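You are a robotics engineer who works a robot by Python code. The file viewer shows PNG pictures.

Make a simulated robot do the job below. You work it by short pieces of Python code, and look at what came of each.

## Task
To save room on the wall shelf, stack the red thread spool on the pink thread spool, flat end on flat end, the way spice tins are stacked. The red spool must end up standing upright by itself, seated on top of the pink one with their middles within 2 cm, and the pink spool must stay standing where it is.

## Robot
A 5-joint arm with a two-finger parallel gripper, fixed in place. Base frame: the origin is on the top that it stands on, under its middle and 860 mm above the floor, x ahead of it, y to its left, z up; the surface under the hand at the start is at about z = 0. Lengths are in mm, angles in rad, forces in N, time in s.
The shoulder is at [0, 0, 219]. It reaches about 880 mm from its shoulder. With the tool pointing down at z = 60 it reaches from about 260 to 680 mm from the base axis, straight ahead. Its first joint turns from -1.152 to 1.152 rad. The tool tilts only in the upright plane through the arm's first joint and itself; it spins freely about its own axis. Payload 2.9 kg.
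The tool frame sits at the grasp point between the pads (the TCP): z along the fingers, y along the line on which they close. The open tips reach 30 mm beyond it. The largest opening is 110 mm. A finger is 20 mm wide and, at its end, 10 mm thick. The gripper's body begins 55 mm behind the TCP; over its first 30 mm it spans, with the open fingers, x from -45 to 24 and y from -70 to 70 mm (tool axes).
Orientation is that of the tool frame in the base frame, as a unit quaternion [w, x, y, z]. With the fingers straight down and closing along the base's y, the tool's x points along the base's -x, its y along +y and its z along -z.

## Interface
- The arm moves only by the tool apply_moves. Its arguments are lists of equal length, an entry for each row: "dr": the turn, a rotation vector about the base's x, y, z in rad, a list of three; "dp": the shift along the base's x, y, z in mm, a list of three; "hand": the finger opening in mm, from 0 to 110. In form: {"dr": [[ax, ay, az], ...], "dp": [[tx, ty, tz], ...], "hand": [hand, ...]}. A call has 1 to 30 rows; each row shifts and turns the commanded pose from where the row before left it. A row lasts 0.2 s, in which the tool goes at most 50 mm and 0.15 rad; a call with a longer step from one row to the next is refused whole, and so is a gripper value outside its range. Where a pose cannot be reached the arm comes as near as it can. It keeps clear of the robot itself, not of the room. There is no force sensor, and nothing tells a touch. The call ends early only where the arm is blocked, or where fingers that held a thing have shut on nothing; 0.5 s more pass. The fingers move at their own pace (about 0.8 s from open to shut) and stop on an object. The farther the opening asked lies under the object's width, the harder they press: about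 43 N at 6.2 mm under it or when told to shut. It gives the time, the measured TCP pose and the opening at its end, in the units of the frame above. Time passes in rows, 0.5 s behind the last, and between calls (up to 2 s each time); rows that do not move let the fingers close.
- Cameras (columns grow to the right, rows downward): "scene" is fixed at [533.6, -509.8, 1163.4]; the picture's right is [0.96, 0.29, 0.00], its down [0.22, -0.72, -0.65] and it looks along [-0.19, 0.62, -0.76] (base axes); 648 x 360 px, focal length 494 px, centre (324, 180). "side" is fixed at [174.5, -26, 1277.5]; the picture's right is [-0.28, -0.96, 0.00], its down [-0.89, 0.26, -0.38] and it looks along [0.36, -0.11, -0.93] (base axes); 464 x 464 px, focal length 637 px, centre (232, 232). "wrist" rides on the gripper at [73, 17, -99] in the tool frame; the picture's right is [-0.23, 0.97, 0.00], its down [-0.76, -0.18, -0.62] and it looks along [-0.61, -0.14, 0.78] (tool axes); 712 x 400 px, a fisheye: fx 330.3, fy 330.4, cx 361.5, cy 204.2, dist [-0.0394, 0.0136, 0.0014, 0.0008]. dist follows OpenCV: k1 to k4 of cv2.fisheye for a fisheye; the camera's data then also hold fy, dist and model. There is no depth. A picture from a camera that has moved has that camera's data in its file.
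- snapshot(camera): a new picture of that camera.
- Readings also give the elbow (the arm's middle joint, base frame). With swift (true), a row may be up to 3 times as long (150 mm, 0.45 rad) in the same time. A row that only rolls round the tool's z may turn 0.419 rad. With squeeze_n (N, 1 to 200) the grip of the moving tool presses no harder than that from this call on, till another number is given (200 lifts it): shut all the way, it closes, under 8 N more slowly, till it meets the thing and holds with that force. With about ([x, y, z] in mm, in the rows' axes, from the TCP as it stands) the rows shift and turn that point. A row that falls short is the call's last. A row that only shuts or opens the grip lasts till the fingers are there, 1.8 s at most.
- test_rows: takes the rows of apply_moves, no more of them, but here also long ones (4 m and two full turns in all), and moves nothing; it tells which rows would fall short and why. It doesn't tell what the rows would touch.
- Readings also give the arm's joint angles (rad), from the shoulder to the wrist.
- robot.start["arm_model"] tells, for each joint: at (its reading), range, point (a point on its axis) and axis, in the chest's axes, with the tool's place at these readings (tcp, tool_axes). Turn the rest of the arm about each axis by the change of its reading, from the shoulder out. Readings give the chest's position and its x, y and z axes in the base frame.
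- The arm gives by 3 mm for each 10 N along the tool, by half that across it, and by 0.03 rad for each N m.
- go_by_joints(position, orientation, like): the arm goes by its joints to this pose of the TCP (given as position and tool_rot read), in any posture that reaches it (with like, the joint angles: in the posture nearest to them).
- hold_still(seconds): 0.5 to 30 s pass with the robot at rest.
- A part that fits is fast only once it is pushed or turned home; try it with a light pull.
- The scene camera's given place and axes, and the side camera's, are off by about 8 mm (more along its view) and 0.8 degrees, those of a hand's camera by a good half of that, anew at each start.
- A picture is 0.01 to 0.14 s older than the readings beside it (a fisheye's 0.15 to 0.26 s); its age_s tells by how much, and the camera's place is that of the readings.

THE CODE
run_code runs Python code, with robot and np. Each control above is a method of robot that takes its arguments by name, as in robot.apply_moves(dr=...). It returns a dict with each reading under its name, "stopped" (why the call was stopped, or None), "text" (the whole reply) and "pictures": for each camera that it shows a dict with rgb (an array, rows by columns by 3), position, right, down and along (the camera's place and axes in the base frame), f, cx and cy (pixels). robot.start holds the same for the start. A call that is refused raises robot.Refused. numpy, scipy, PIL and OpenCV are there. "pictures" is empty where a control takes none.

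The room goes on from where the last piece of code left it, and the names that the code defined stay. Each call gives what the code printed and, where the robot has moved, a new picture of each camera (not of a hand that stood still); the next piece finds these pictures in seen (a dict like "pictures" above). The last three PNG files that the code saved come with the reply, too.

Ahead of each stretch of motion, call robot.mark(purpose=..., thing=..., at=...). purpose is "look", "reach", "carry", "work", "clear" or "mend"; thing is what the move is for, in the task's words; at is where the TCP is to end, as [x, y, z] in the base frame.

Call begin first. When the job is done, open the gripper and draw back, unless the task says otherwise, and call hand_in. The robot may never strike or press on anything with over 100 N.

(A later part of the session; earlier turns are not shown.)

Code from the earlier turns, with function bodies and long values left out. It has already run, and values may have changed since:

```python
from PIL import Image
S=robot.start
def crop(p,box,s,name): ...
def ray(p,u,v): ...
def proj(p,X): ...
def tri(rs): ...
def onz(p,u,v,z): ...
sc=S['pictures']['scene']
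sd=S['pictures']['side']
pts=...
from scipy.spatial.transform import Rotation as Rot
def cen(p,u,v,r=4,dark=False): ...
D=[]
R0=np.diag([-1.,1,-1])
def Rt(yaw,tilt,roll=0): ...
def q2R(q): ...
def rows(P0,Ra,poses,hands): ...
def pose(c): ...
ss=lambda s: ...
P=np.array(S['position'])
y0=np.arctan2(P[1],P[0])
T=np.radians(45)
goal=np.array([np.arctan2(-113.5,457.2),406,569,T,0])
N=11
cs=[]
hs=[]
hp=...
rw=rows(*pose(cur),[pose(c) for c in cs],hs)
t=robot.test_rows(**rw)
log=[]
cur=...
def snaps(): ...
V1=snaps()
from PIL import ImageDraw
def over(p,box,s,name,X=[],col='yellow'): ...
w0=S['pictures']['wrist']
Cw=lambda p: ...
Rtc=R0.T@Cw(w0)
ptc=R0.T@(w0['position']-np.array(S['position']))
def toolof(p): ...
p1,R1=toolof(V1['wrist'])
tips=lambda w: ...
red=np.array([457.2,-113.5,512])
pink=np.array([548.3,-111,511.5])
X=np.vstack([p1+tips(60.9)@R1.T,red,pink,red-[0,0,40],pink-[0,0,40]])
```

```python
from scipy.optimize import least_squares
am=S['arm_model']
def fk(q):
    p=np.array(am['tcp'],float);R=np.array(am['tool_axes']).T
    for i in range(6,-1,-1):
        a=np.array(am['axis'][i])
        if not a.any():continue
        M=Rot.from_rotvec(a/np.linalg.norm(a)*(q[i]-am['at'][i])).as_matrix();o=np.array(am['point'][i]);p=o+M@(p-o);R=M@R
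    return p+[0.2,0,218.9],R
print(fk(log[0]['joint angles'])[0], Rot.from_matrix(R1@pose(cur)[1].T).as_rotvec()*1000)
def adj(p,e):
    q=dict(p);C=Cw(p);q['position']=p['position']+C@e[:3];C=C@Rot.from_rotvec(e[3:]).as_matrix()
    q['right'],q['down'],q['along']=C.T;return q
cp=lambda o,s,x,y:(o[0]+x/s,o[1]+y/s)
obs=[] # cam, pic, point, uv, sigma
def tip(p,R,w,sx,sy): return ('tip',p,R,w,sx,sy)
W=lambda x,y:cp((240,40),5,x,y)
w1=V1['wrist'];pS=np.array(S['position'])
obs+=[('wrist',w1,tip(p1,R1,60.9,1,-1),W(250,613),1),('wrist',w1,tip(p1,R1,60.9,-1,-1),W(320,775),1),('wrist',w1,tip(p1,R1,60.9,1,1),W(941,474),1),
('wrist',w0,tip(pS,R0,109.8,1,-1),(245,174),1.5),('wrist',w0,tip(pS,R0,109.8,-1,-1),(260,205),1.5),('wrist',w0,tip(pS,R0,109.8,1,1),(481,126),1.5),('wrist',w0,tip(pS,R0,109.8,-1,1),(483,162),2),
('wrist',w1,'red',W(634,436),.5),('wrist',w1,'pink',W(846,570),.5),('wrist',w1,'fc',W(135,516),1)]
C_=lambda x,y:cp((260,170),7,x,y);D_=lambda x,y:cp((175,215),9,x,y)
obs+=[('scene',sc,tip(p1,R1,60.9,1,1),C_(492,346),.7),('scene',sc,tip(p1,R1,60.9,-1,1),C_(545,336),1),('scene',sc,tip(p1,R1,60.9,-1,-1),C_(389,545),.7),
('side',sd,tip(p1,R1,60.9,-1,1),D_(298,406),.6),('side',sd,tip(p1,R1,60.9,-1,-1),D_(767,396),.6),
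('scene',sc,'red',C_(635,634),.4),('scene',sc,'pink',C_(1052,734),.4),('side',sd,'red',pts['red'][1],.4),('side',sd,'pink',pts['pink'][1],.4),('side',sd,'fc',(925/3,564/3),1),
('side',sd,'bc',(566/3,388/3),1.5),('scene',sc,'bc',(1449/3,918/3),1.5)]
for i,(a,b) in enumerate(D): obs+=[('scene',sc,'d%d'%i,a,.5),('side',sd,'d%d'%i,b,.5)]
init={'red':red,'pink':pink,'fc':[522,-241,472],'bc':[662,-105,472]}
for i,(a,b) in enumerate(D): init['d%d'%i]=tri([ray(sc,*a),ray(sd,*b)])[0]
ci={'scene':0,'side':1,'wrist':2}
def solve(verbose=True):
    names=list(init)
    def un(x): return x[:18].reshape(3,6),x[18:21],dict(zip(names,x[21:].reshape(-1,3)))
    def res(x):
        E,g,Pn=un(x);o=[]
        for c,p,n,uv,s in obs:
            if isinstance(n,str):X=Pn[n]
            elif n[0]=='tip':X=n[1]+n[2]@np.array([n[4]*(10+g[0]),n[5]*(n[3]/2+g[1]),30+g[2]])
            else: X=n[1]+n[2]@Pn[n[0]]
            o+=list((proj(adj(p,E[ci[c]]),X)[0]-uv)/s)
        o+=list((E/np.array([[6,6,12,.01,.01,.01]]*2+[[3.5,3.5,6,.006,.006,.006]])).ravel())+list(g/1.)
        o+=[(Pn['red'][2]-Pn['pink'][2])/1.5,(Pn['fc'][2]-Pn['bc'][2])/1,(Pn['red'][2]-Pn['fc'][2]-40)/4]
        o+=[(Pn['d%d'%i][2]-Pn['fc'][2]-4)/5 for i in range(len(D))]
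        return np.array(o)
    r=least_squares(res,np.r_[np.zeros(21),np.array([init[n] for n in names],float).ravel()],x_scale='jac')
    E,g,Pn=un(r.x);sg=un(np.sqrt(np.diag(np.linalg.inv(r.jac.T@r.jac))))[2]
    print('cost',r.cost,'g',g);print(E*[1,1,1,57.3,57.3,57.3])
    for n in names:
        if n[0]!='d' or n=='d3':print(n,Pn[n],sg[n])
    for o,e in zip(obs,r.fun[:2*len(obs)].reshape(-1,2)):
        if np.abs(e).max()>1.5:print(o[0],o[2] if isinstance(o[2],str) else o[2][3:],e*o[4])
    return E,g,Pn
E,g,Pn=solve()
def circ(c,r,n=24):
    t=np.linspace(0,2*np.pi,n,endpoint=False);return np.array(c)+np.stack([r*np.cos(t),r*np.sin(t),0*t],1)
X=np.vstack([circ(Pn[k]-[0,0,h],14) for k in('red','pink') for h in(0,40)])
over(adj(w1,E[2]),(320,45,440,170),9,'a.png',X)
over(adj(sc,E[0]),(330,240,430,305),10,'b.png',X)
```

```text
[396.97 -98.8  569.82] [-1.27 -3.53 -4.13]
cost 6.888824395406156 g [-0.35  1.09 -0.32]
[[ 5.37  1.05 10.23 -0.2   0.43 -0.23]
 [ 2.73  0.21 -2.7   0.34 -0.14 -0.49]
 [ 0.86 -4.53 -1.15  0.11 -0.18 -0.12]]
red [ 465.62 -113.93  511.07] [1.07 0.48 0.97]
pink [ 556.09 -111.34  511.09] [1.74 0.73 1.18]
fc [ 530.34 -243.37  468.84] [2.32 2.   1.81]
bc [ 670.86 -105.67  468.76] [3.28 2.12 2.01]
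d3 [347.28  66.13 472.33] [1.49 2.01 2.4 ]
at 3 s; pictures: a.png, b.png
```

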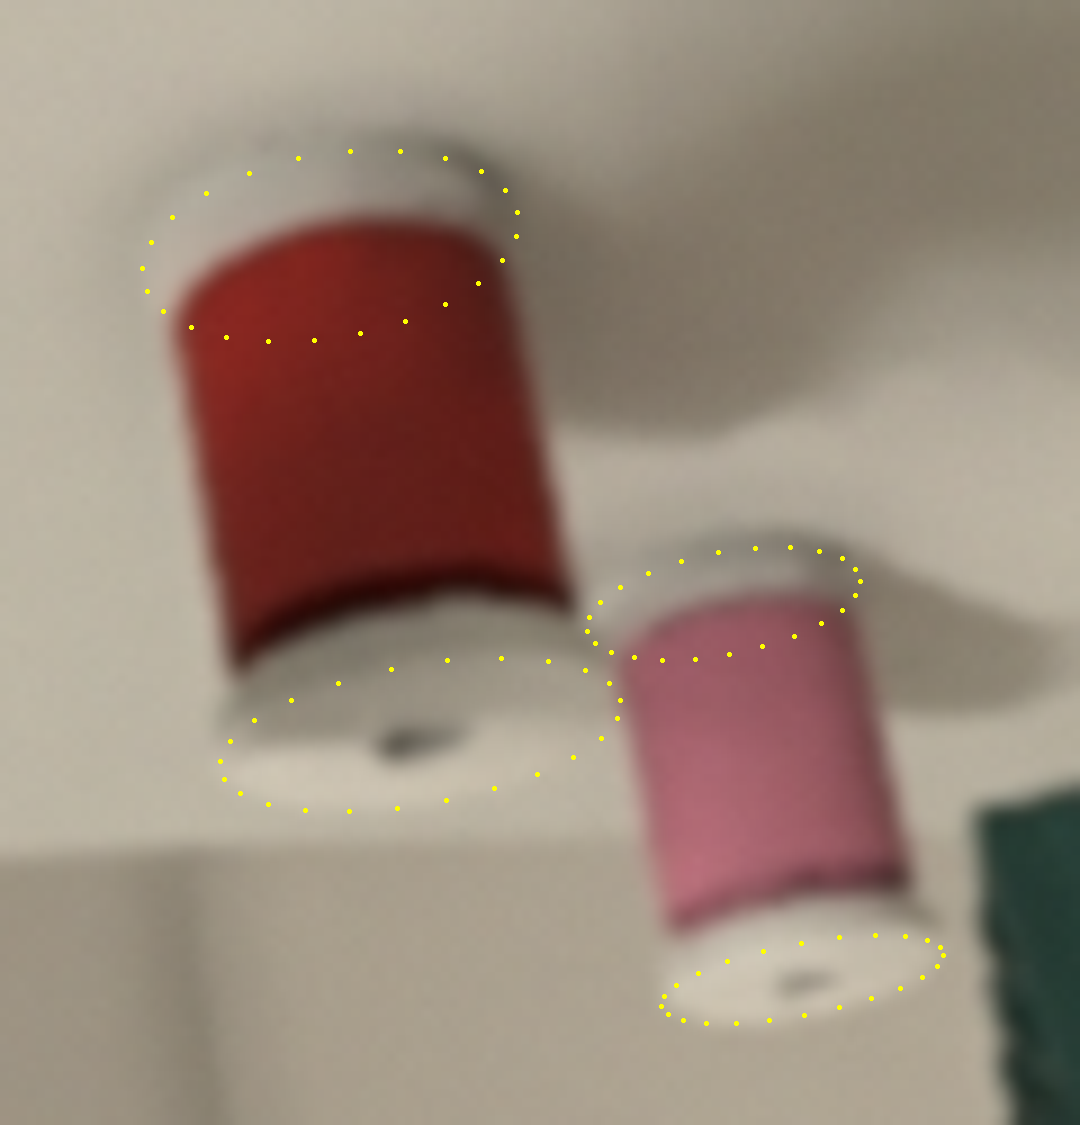

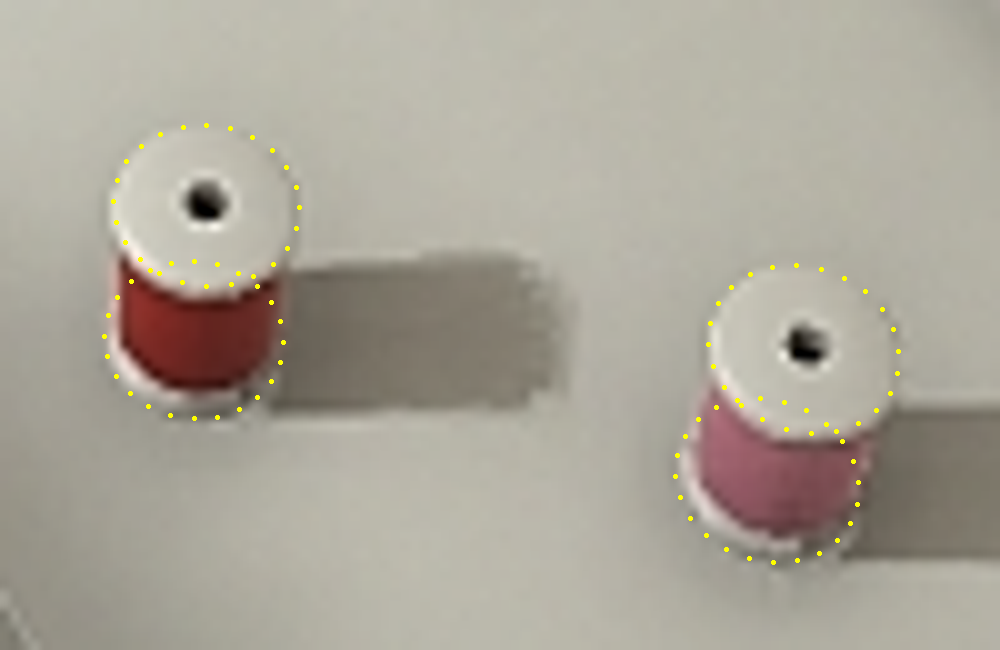

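```python
def go(cs,hs,**kw):
    global cur
    rw=rows(*pose(cur),[pose(c) for c in cs],hs)
    t=robot.test_rows(**rw)
    if 'every row' not in t['text']: print(t['text']);return
    r=robot.apply_moves(**rw,**kw);print(r['stopped'],r['text'],'\ncmd',pose(cs[-1])[0],'fk',fk(r['joint angles'])[0]);cur=np.array(cs[-1]);log.append(r);return r
def line(goal,N): return [cur+(np.array(goal)-cur)*ss(i/N) for i in range(1,N+1)]
goal=np.array([-0.2412,468,512.5,T,0])
robot.mark(purpose='reach',thing='red thread spool',at=pose(goal)[0].tolist())
go(line(goal,7),[60]*7)
V2=snaps();p2,R2=toolof(V2['wrist']);print(p2)
X=np.vstack([circ(Pn[k]-[0,0,h],14) for k in('red','pink') for h in(0,40)]+[p2+tips(63)@R2.T,p2+R2@[0,0,12]])
over(adj(V2['wrist'],E[2]),(240,60,500,260),5,'a.png',X)
over(adj(V2['scene'],E[0]),(290,200,430,310),8,'b.png',X)
over(adj(V2['side'],E[1]),(175,160,305,290),8,'c.png',X)
```

```text
None time: 4.7
position: [455.6, -112.4, 512.1]
tool_rot: [0.381, 0.113, 0.917, -0.045]
gripper_width: 60.9
joint angles: [0.241, -0.087, 0.0, 1.464, 0.0, 0.977, 0.003]
elbow: [0.6, -0.7, 557.9]
joints allow a turn about the tool's z of: [2.967, -2.967]
chest position: [0.2, 0.0, 218.9]
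chest axes: [[1.0, 0.0, 0.0], [0.0, 1.0, 0.0], [0.0, 0.0, 1.0]] 
cmd [ 454.45 -111.79  512.5 ] fk [ 456.56 -112.18  512.38]
taken
[ 455.41 -110.01  510.69]
at 5 s; pictures: scene, wrist, side, a.png, b.png, c.png
```

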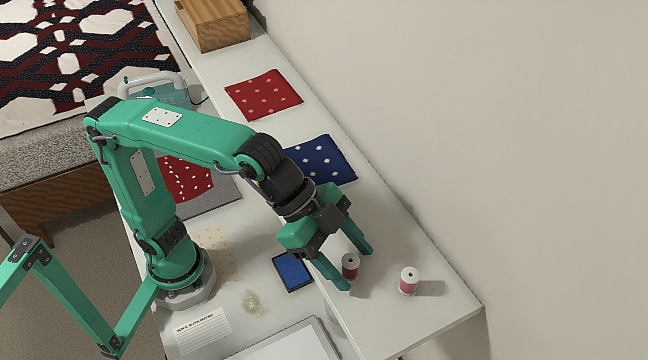

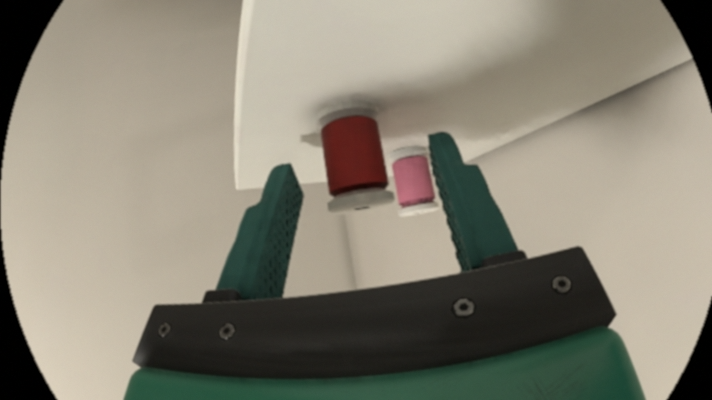

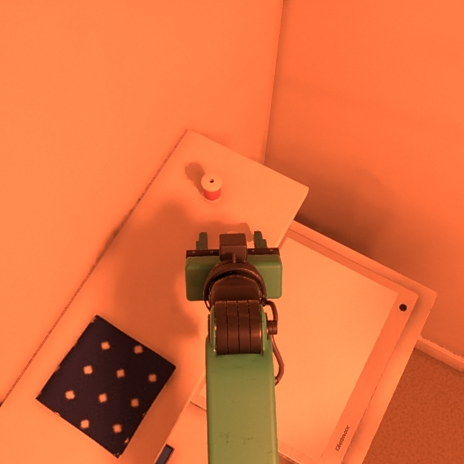

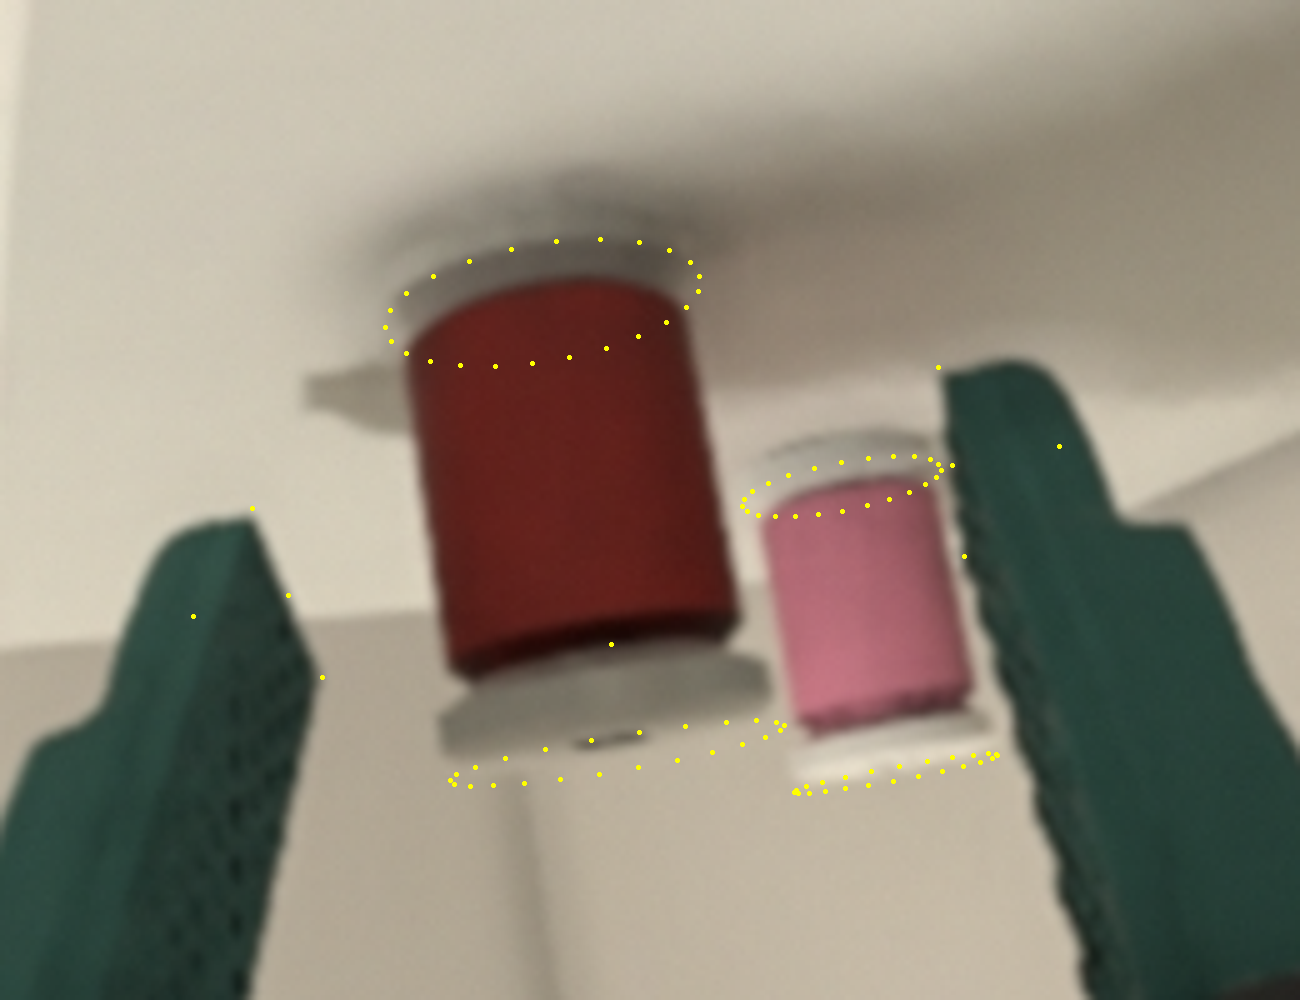

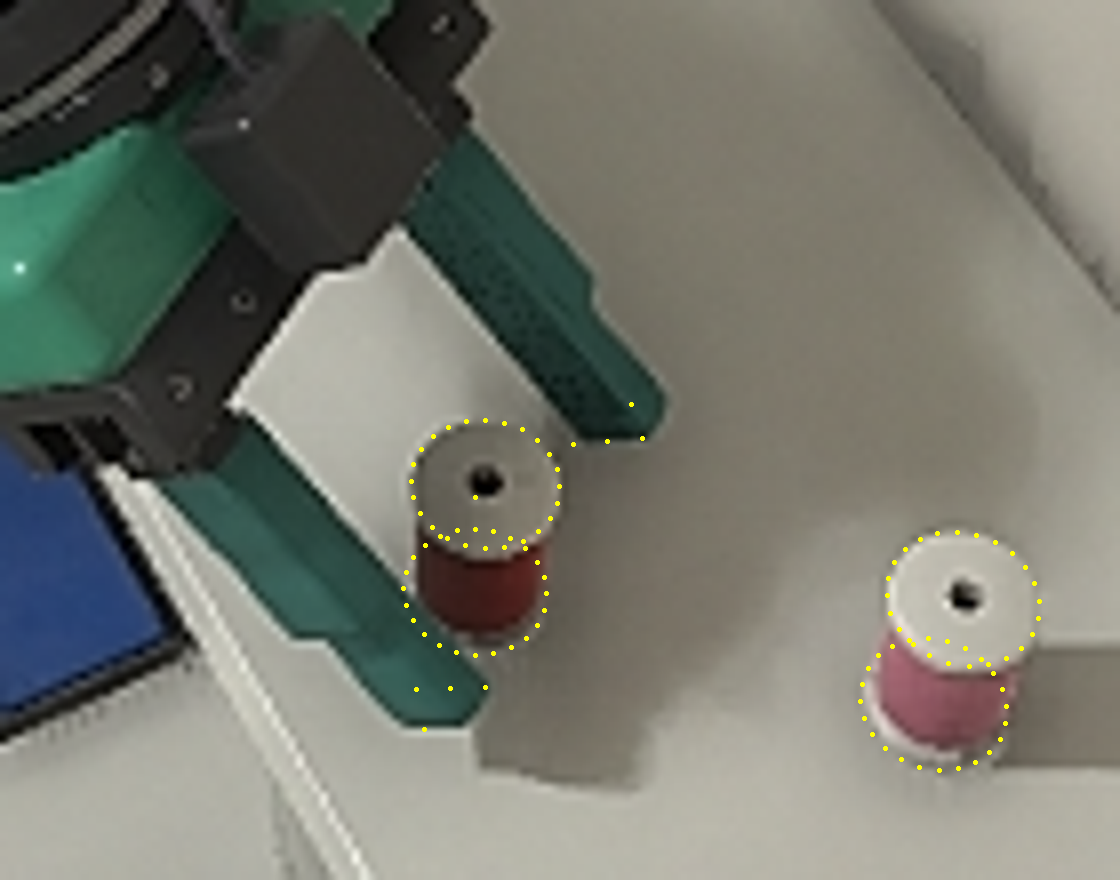

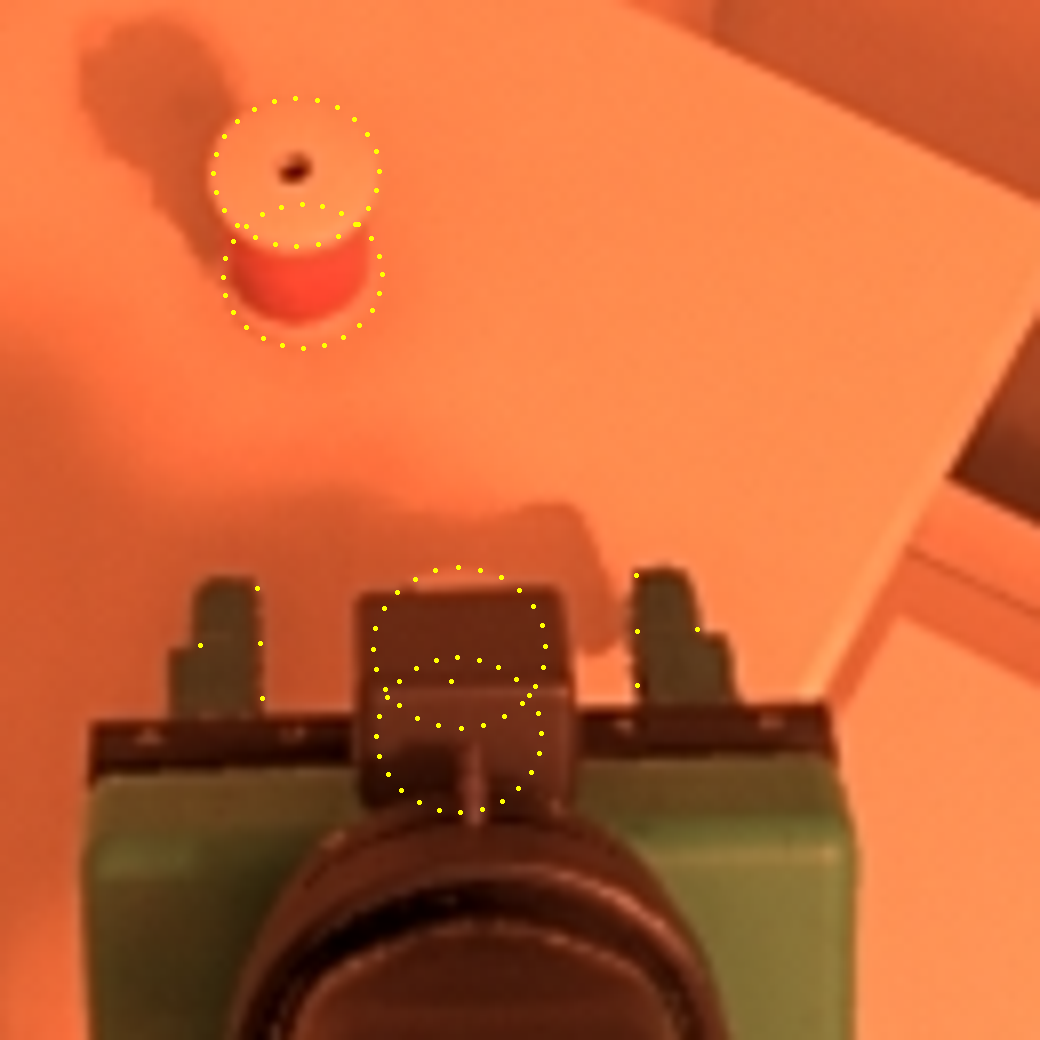

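```python
Xr,e=tri([ray(adj(V2['wrist'],E[2]),240+607/5,60+738/5),ray(adj(sc,E[0]),*C_(635,634))])
o,d=ray(adj(V2['wrist'],E[2]),240+607/5,60+738/5);Xw=o+d*((Xr-o)@d)
off=R2.T@(Xw-p2);print(Xr,e,off)
goal=cur.copy();goal[0]+=np.clip(off[1],-2,2)/479
robot.mark(purpose='reach',thing='red thread spool',at=pose(goal)[0].tolist())
go(line(goal,2)+[goal],[50,40,0],squeeze_n=15)
V3=snaps();p3,R3=toolof(V3['wrist']);print(p3)
over(adj(V3['wrist'],E[2]),(240,60,500,260),5,'a.png')
over(adj(V3['scene'],E[0]),(290,200,430,310),8,'b.png')
```

```text
[ 465.35 -113.96  509.75] [np.float64(0.5371892060251656), np.float64(0.5371892060252577)] [-6.56 -1.91  8.28]
None time: 7.5
position: [454.2, -114.9, 513.2]
tool_rot: [0.379, 0.114, 0.917, -0.047]
gripper_width: 27.0
joint angles: [0.246, -0.089, 0.0, 1.463, 0.0, 0.981, 0.0]
elbow: [0.6, -0.7, 557.9]
joints allow a turn about the tool's z of: [2.967, -2.967]
chest position: [0.2, 0.0, 218.9]
chest axes: [[1.0, 0.0, 0.0], [0.0, 1.0, 0.0], [0.0, 0.0, 1.0]] 
cmd [ 454.   -113.61  512.5 ] fk [ 454.92 -114.2   513.22]
taken
[ 455.94 -112.51  513.43]
at 8 s; pictures: scene, wrist, side, a.png, b.png
```

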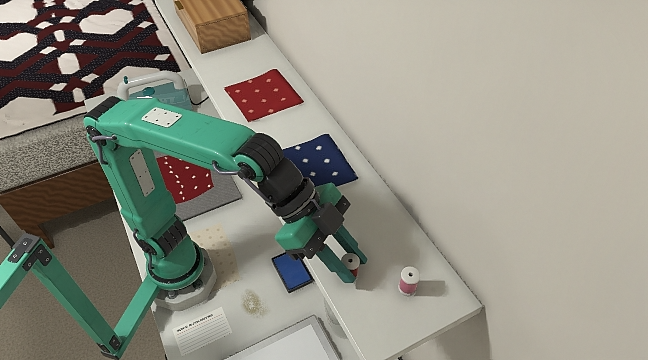

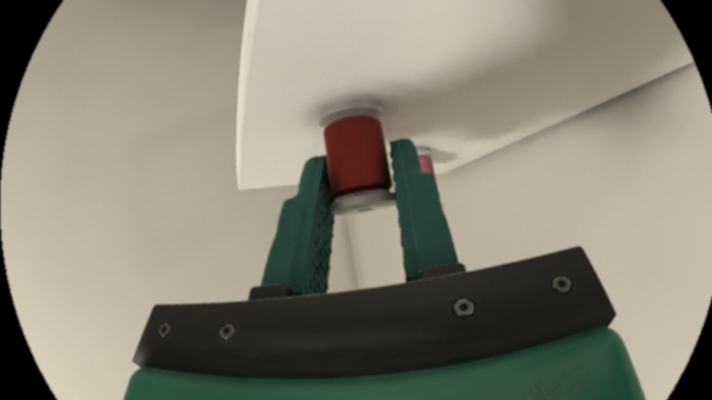

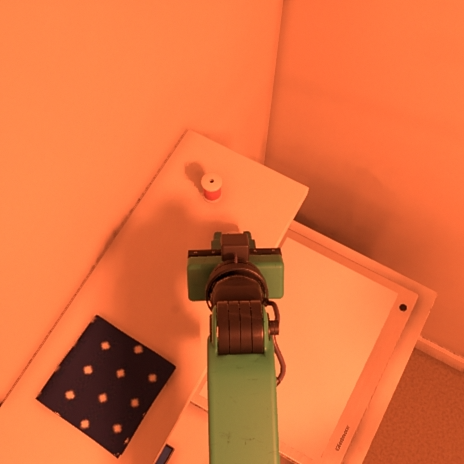

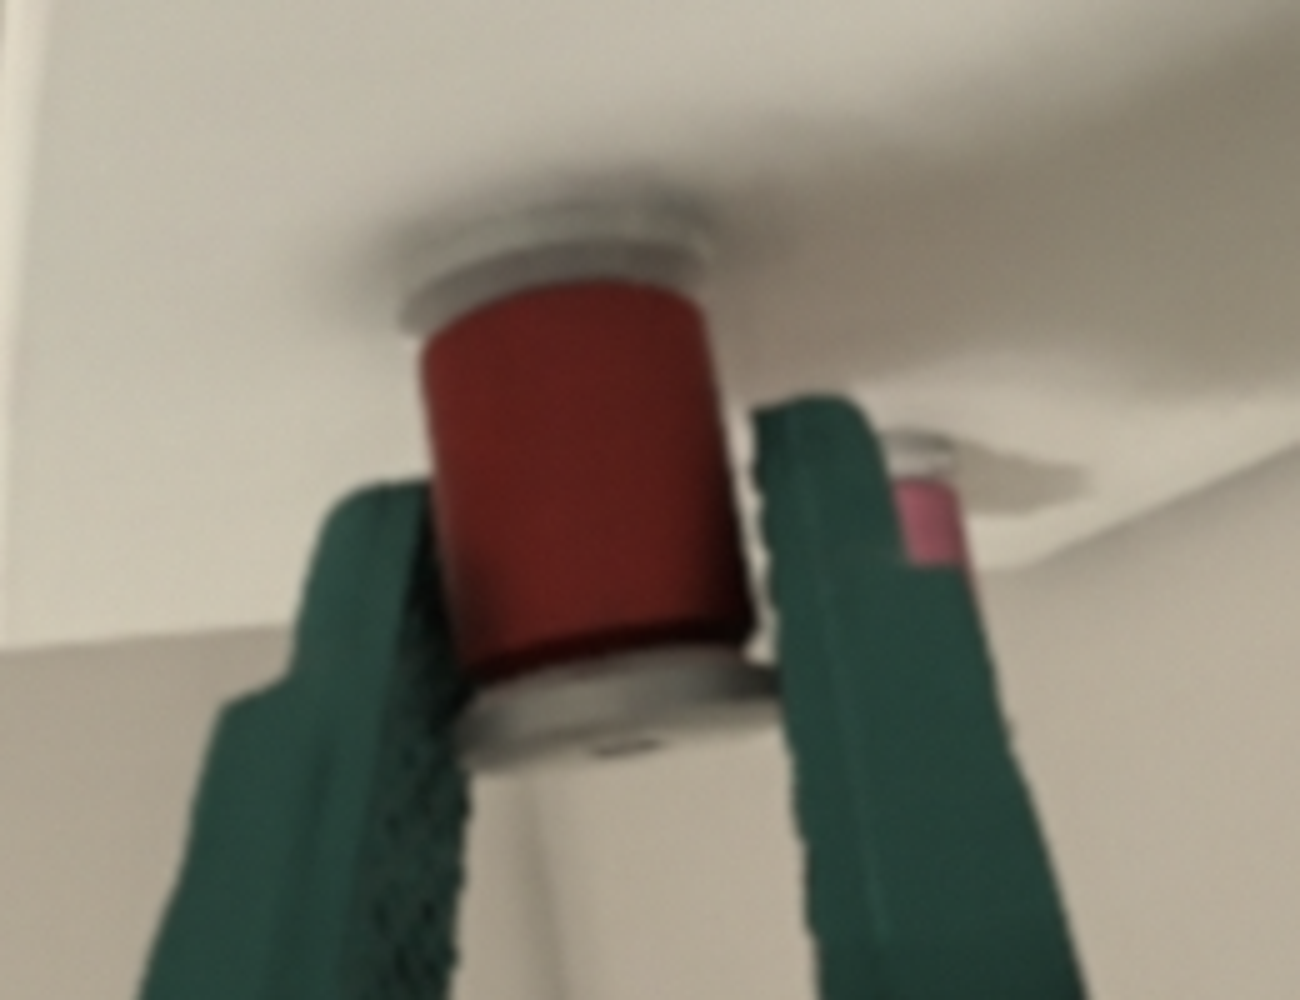

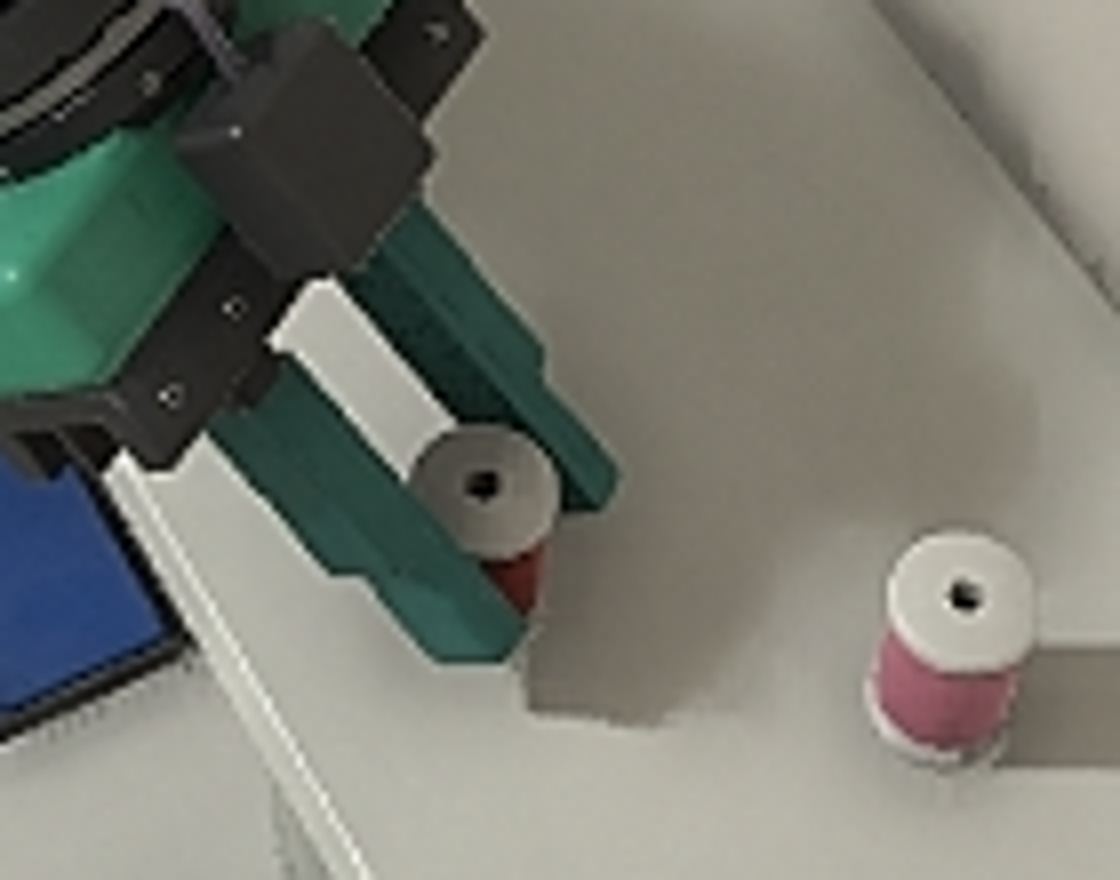

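```python
grasp=cur.copy()
goal=cur+[0.0432,88,53,0,0]
N=11;cs=[]
for i in range(1,N+1):
    s=i/N;c=cur+(goal-cur)*ss((s-0.18)/0.82);c[2]=cur[2]+62*ss(s/0.58)-9*ss((s-0.62)/0.38);cs.append(c)
print(np.array(cs)-cur)
robot.mark(purpose='carry',thing='red thread spool',at=pose(goal)[0].tolist())
go(cs,[0]*N)
V4=snaps();p4,R4=toolof(V4['wrist']);print(p4)
over(adj(V4['wrist'],E[2]),(250,0,460,230),5,'a.png')
X=np.vstack([circ(Pn['pink']+[0,0,h],14) for h in(0,53)]+[Pn['pink']+[0,0,53]])
over(adj(V4['scene'],E[0]),(360,200,460,310),10,'b.png',X)
over(adj(V4['side'],E[1]),(160,120,270,220),10,'c.png',X)
```

```text
[[ 0.    0.    4.09  0.    0.  ]
 [ 0.    0.   14.46  0.    0.  ]
 [ 0.    3.12 28.23  0.    0.  ]
 [ 0.01 11.26 42.55  0.    0.  ]
 [ 0.01 22.99 54.55  0.    0.  ]
 [ 0.02 36.86 61.37  0.    0.  ]
 [ 0.03 51.43 61.95  0.    0.  ]
 [ 0.03 65.27 60.25  0.    0.  ]
 [ 0.04 76.94 57.21  0.    0.  ]
 [ 0.04 85.   54.3   0.    0.  ]
 [ 0.04 88.   53.    0.    0.  ]]
None time: 10.3
position: [544.6, -111.4, 565.5]
tool_rot: [0.382, 0.095, 0.919, -0.039]
gripper_width: 27.0
joint angles: [0.204, 0.267, 0.0, 0.873, 0.0, 1.216, 0.002]
elbow: [117.6, -23.2, 537.1]
joints allow a turn about the tool's z of: [2.967, -2.967]
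chest position: [0.2, 0.0, 218.9]
chest axes: [[1.0, 0.0, 0.0], [0.0, 1.0, 0.0], [0.0, 0.0, 1.0]] 
cmd [ 544.7  -111.55  565.5 ] fk [ 545.4  -112.82  565.54]
taken
[ 545.15 -110.49  565.51]
at 10 s; pictures: scene, wrist, side, a.png, b.png, c.png
```

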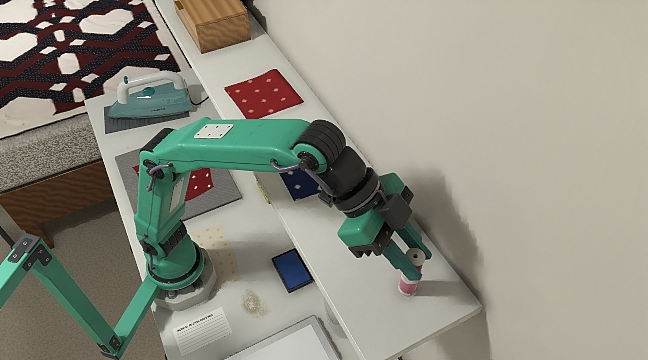

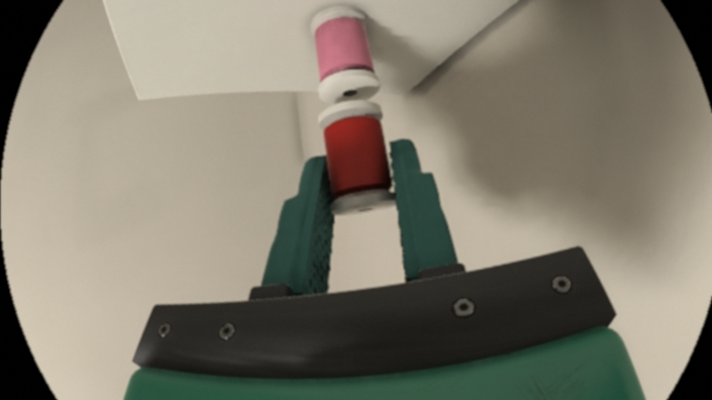

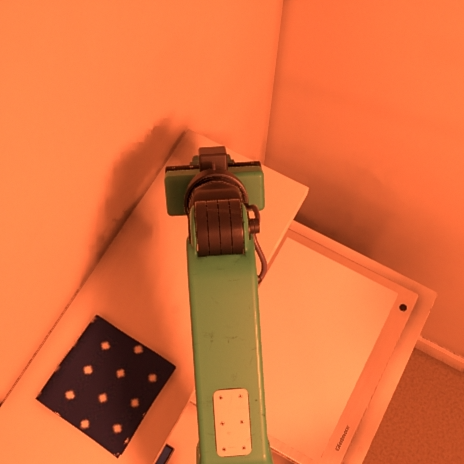

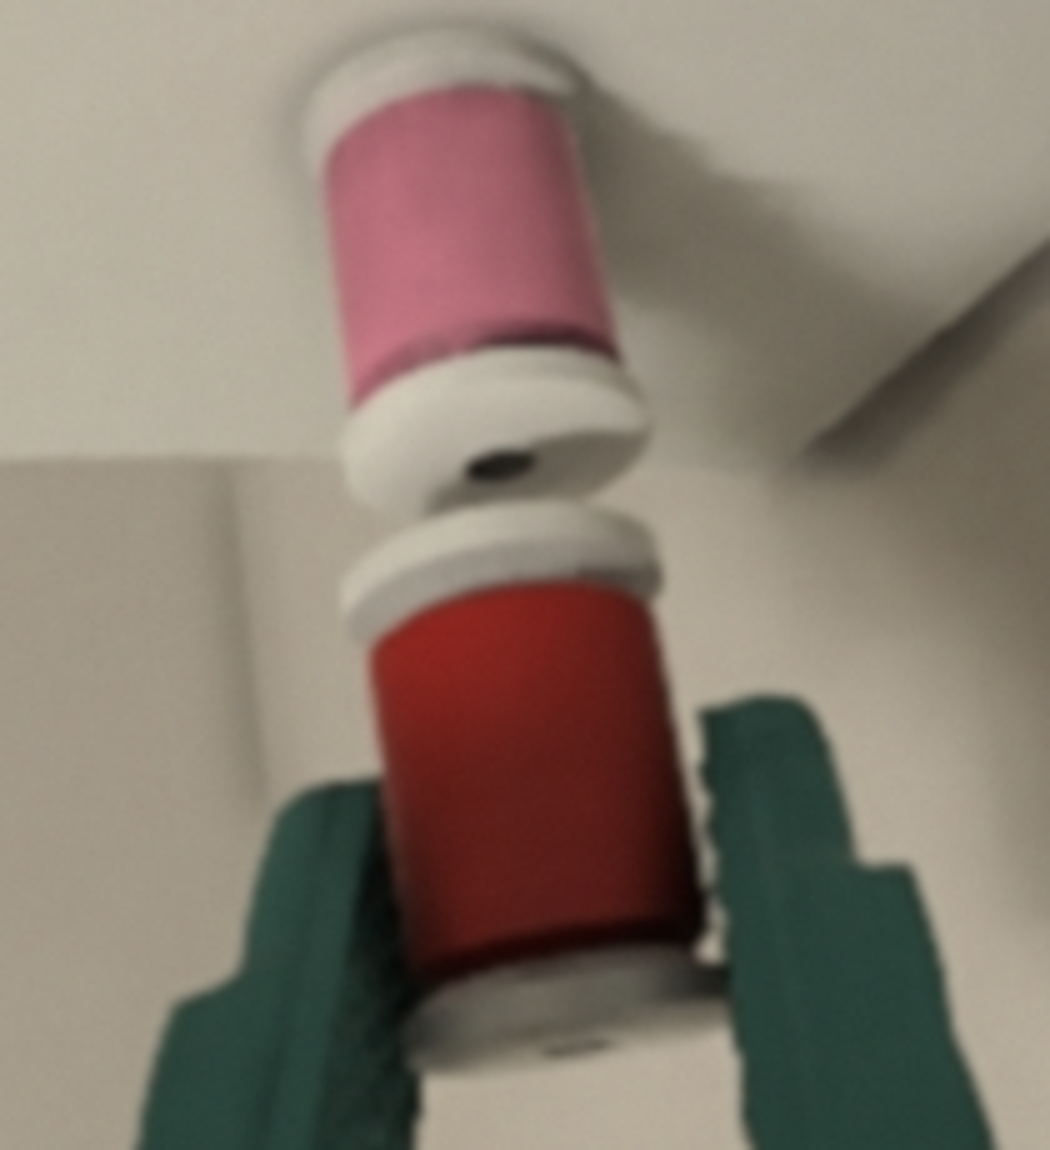

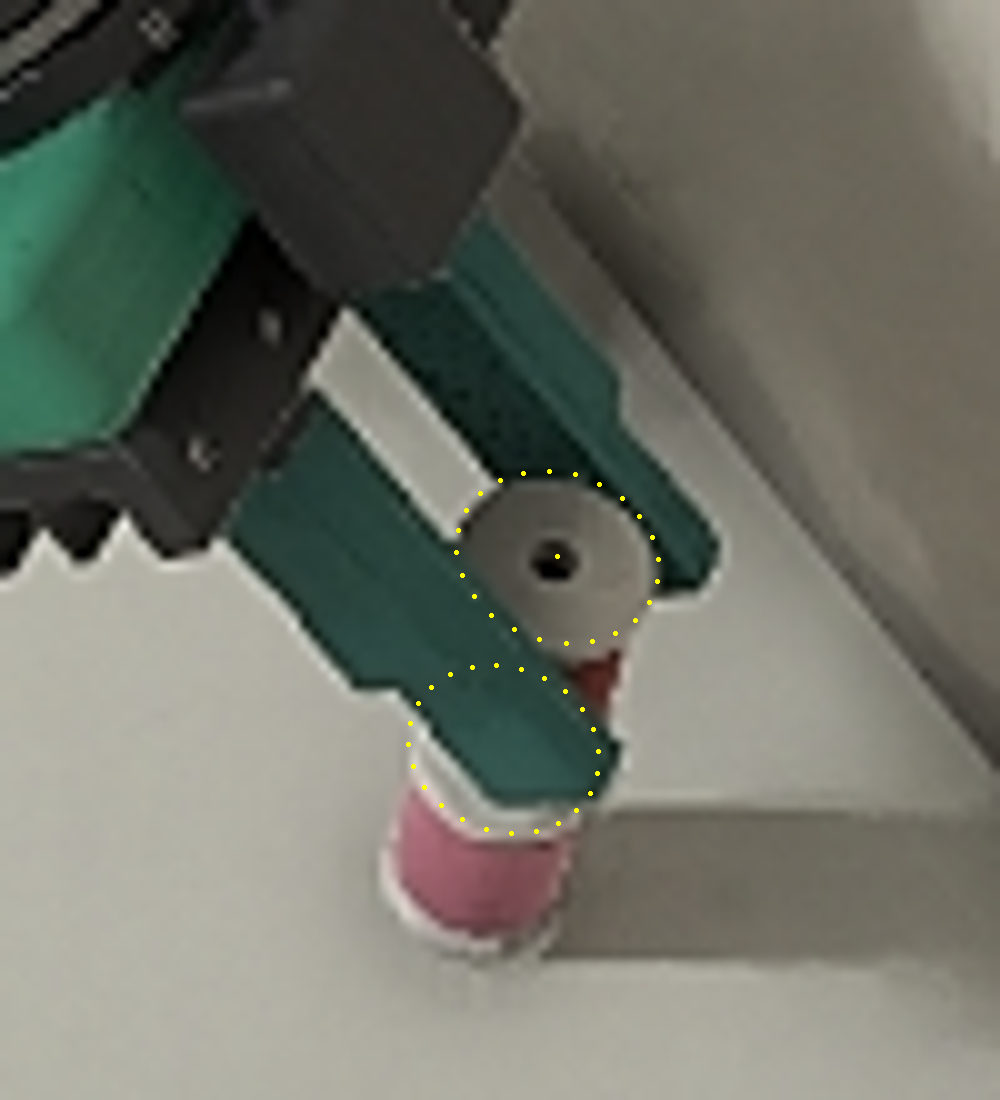

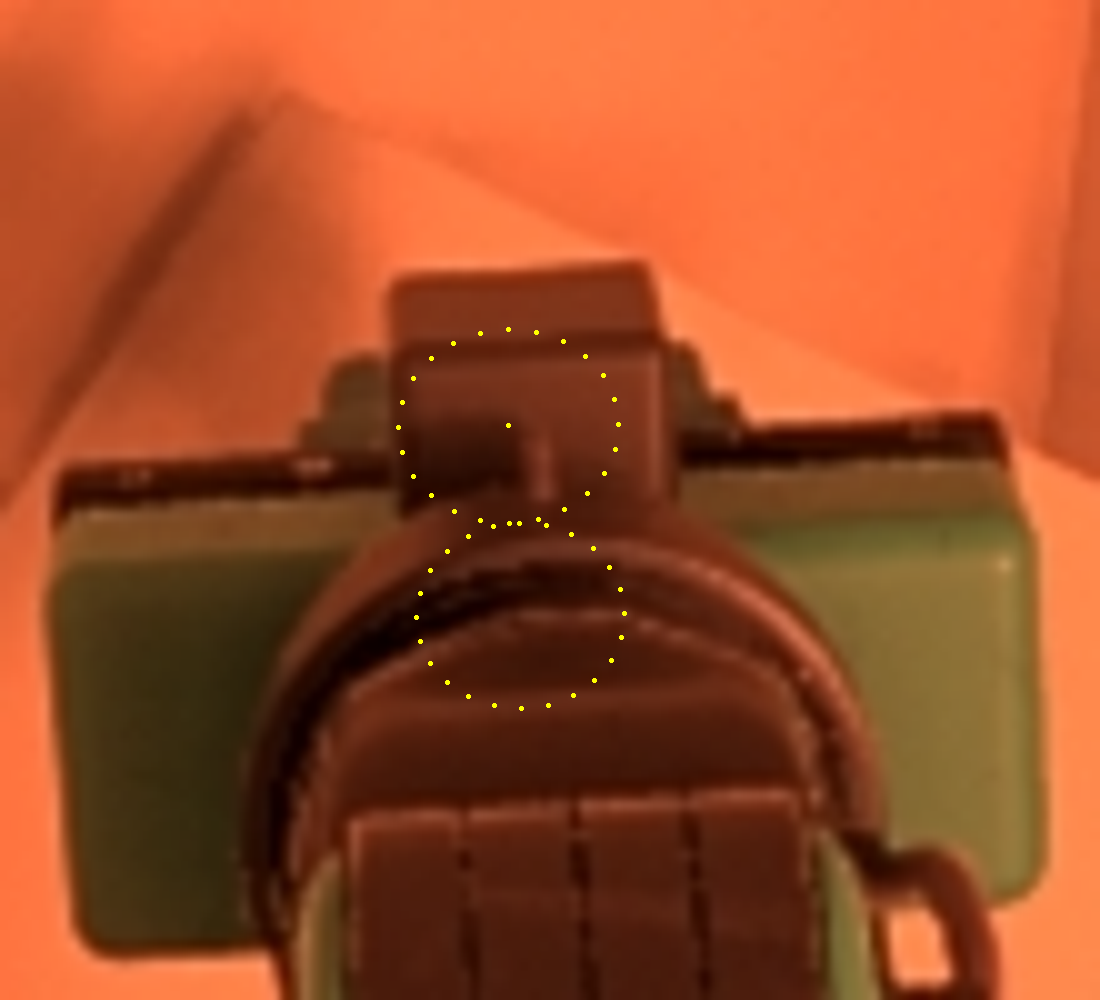

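```python
wa=adj(V4['wrist'],E[2]);sa=adj(sc,E[0]);Wq=lambda x,y:cp((250,0),5,x,y)
Pk,e=tri([ray(wa,*Wq(501,464)),ray(sa,*C_(1052,734))]);print(Pk,e)
Rd,e=tri([ray(wa,*Wq(577,1047)),ray(sa,*cp((360,200),10,553,564))]);print(Rd,e)
def onray(X,uv):
    o,d=ray(wa,*uv);return o+d*((X-o)@d)
Pk=onray(Pk,Wq(501,464));Rd=onray(Rd,Wq(577,1047));print(Rd-Pk)
X=np.vstack([circ(c-[0,0,h],14,36) for c in(Pk,Rd) for h in(0,40)])
over(wa,(295,0,415,120),9,'a.png',X)
over(wa,(295,90,415,220),9,'b.png',X)
```

```text
[ 556.09 -111.55  511.67] [np.float64(0.34433014983346416), np.float64(0.34433014983358684)]
[ 555.73 -113.34  565.17] [np.float64(0.22719051175871338), np.float64(0.22719051175887303)]
[-0.45 -1.87 53.45]
at 10 s; pictures: a.png, b.png
```

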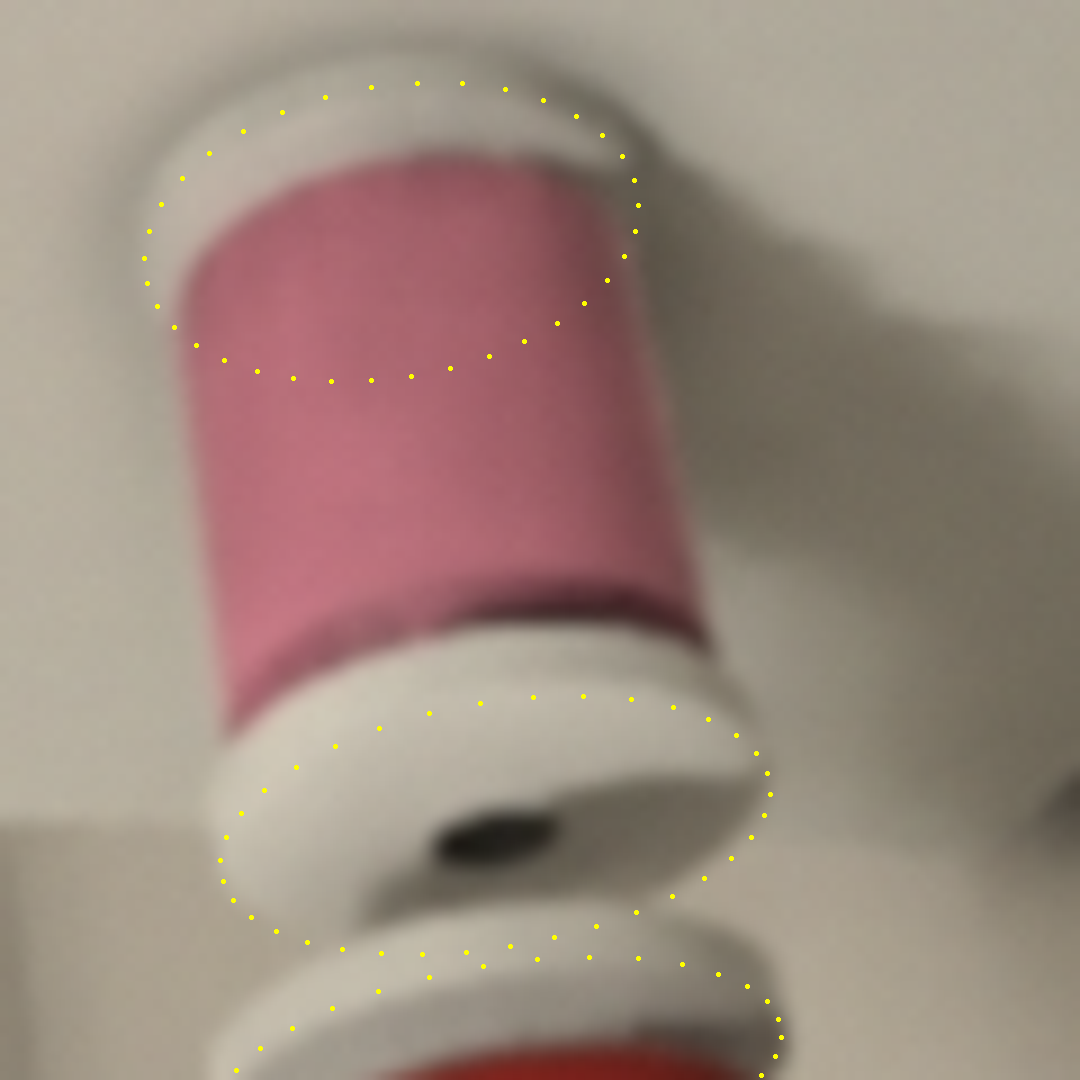

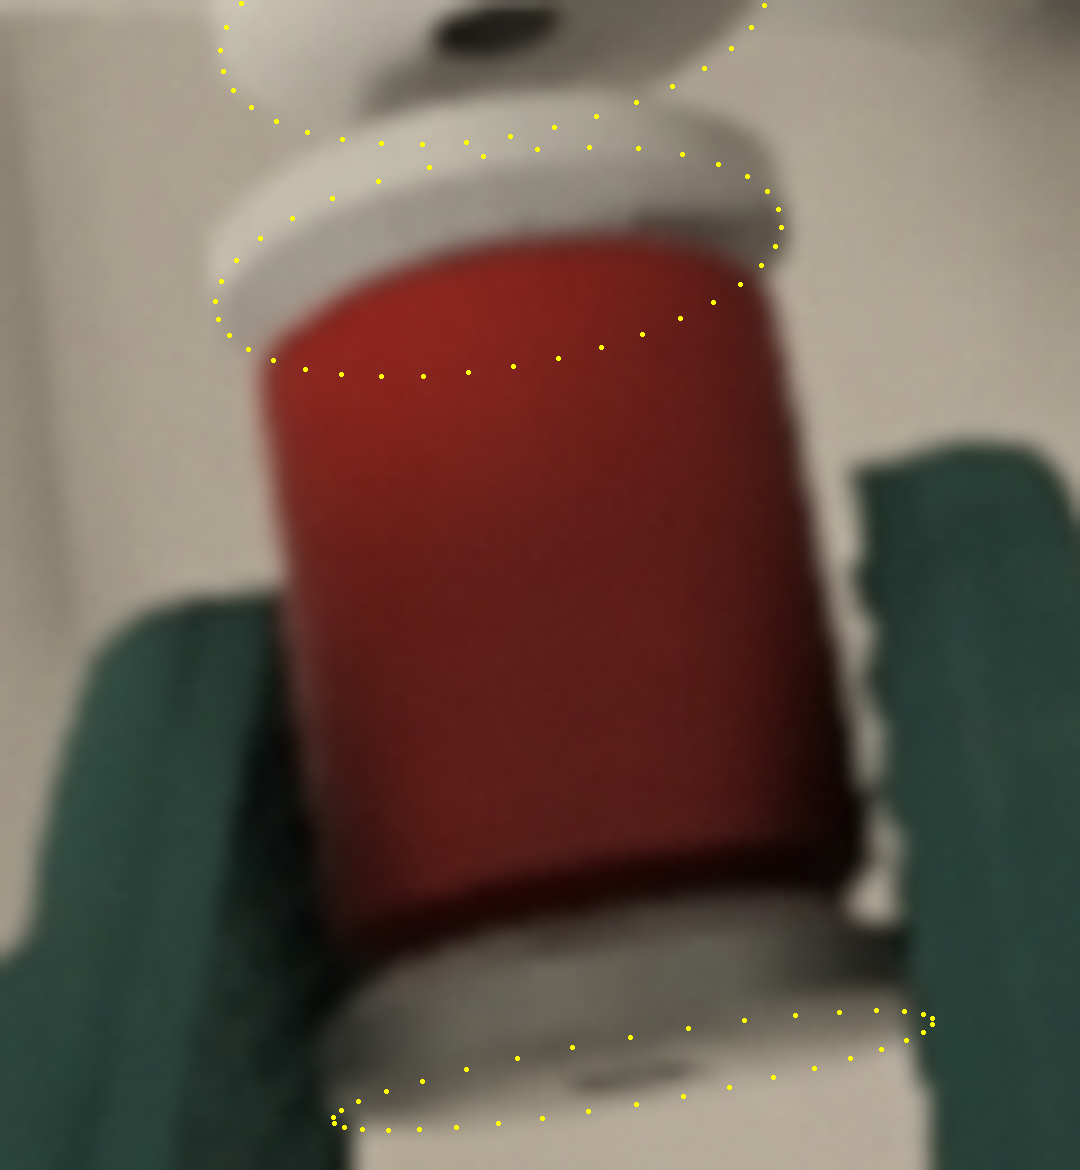

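```python
goal=cur+[1.9/567,0,-11.4,0,0]
cs=line(goal,5)
for i,c in enumerate(cs): c[0]=cur[0]+(goal[0]-cur[0])*ss((i+1)/3)
robot.mark(purpose='carry',thing='red thread spool',at=pose(goal)[0].tolist())
go(cs,[0]*5)
V5=snaps();p5,R5=toolof(V5['wrist']);print(p5)
over(V5['wrist'],(270,20,440,220),6,'a.png')
over(V5['scene'],(360,200,460,310),8,'b.png')
```

```text
None time: 11.6
position: [545.9, -109.9, 556.2]
tool_rot: [0.383, 0.092, 0.919, -0.037]
gripper_width: 27.0
joint angles: [0.201, 0.248, 0.0, 0.935, 0.0, 1.169, 0.0]
elbow: [111.3, -22.7, 542.6]
joints allow a turn about the tool's z of: [2.967, -2.967]
chest position: [0.2, 0.0, 218.9]
chest axes: [[1.0, 0.0, 0.0], [0.0, 1.0, 0.0], [0.0, 0.0, 1.0]] 
cmd [ 545.07 -109.72  554.1 ] fk [ 547.13 -111.47  555.37]
taken
[ 547.17 -109.21  555.43]
at 12 s; pictures: scene, wrist, side, a.png, b.png
```

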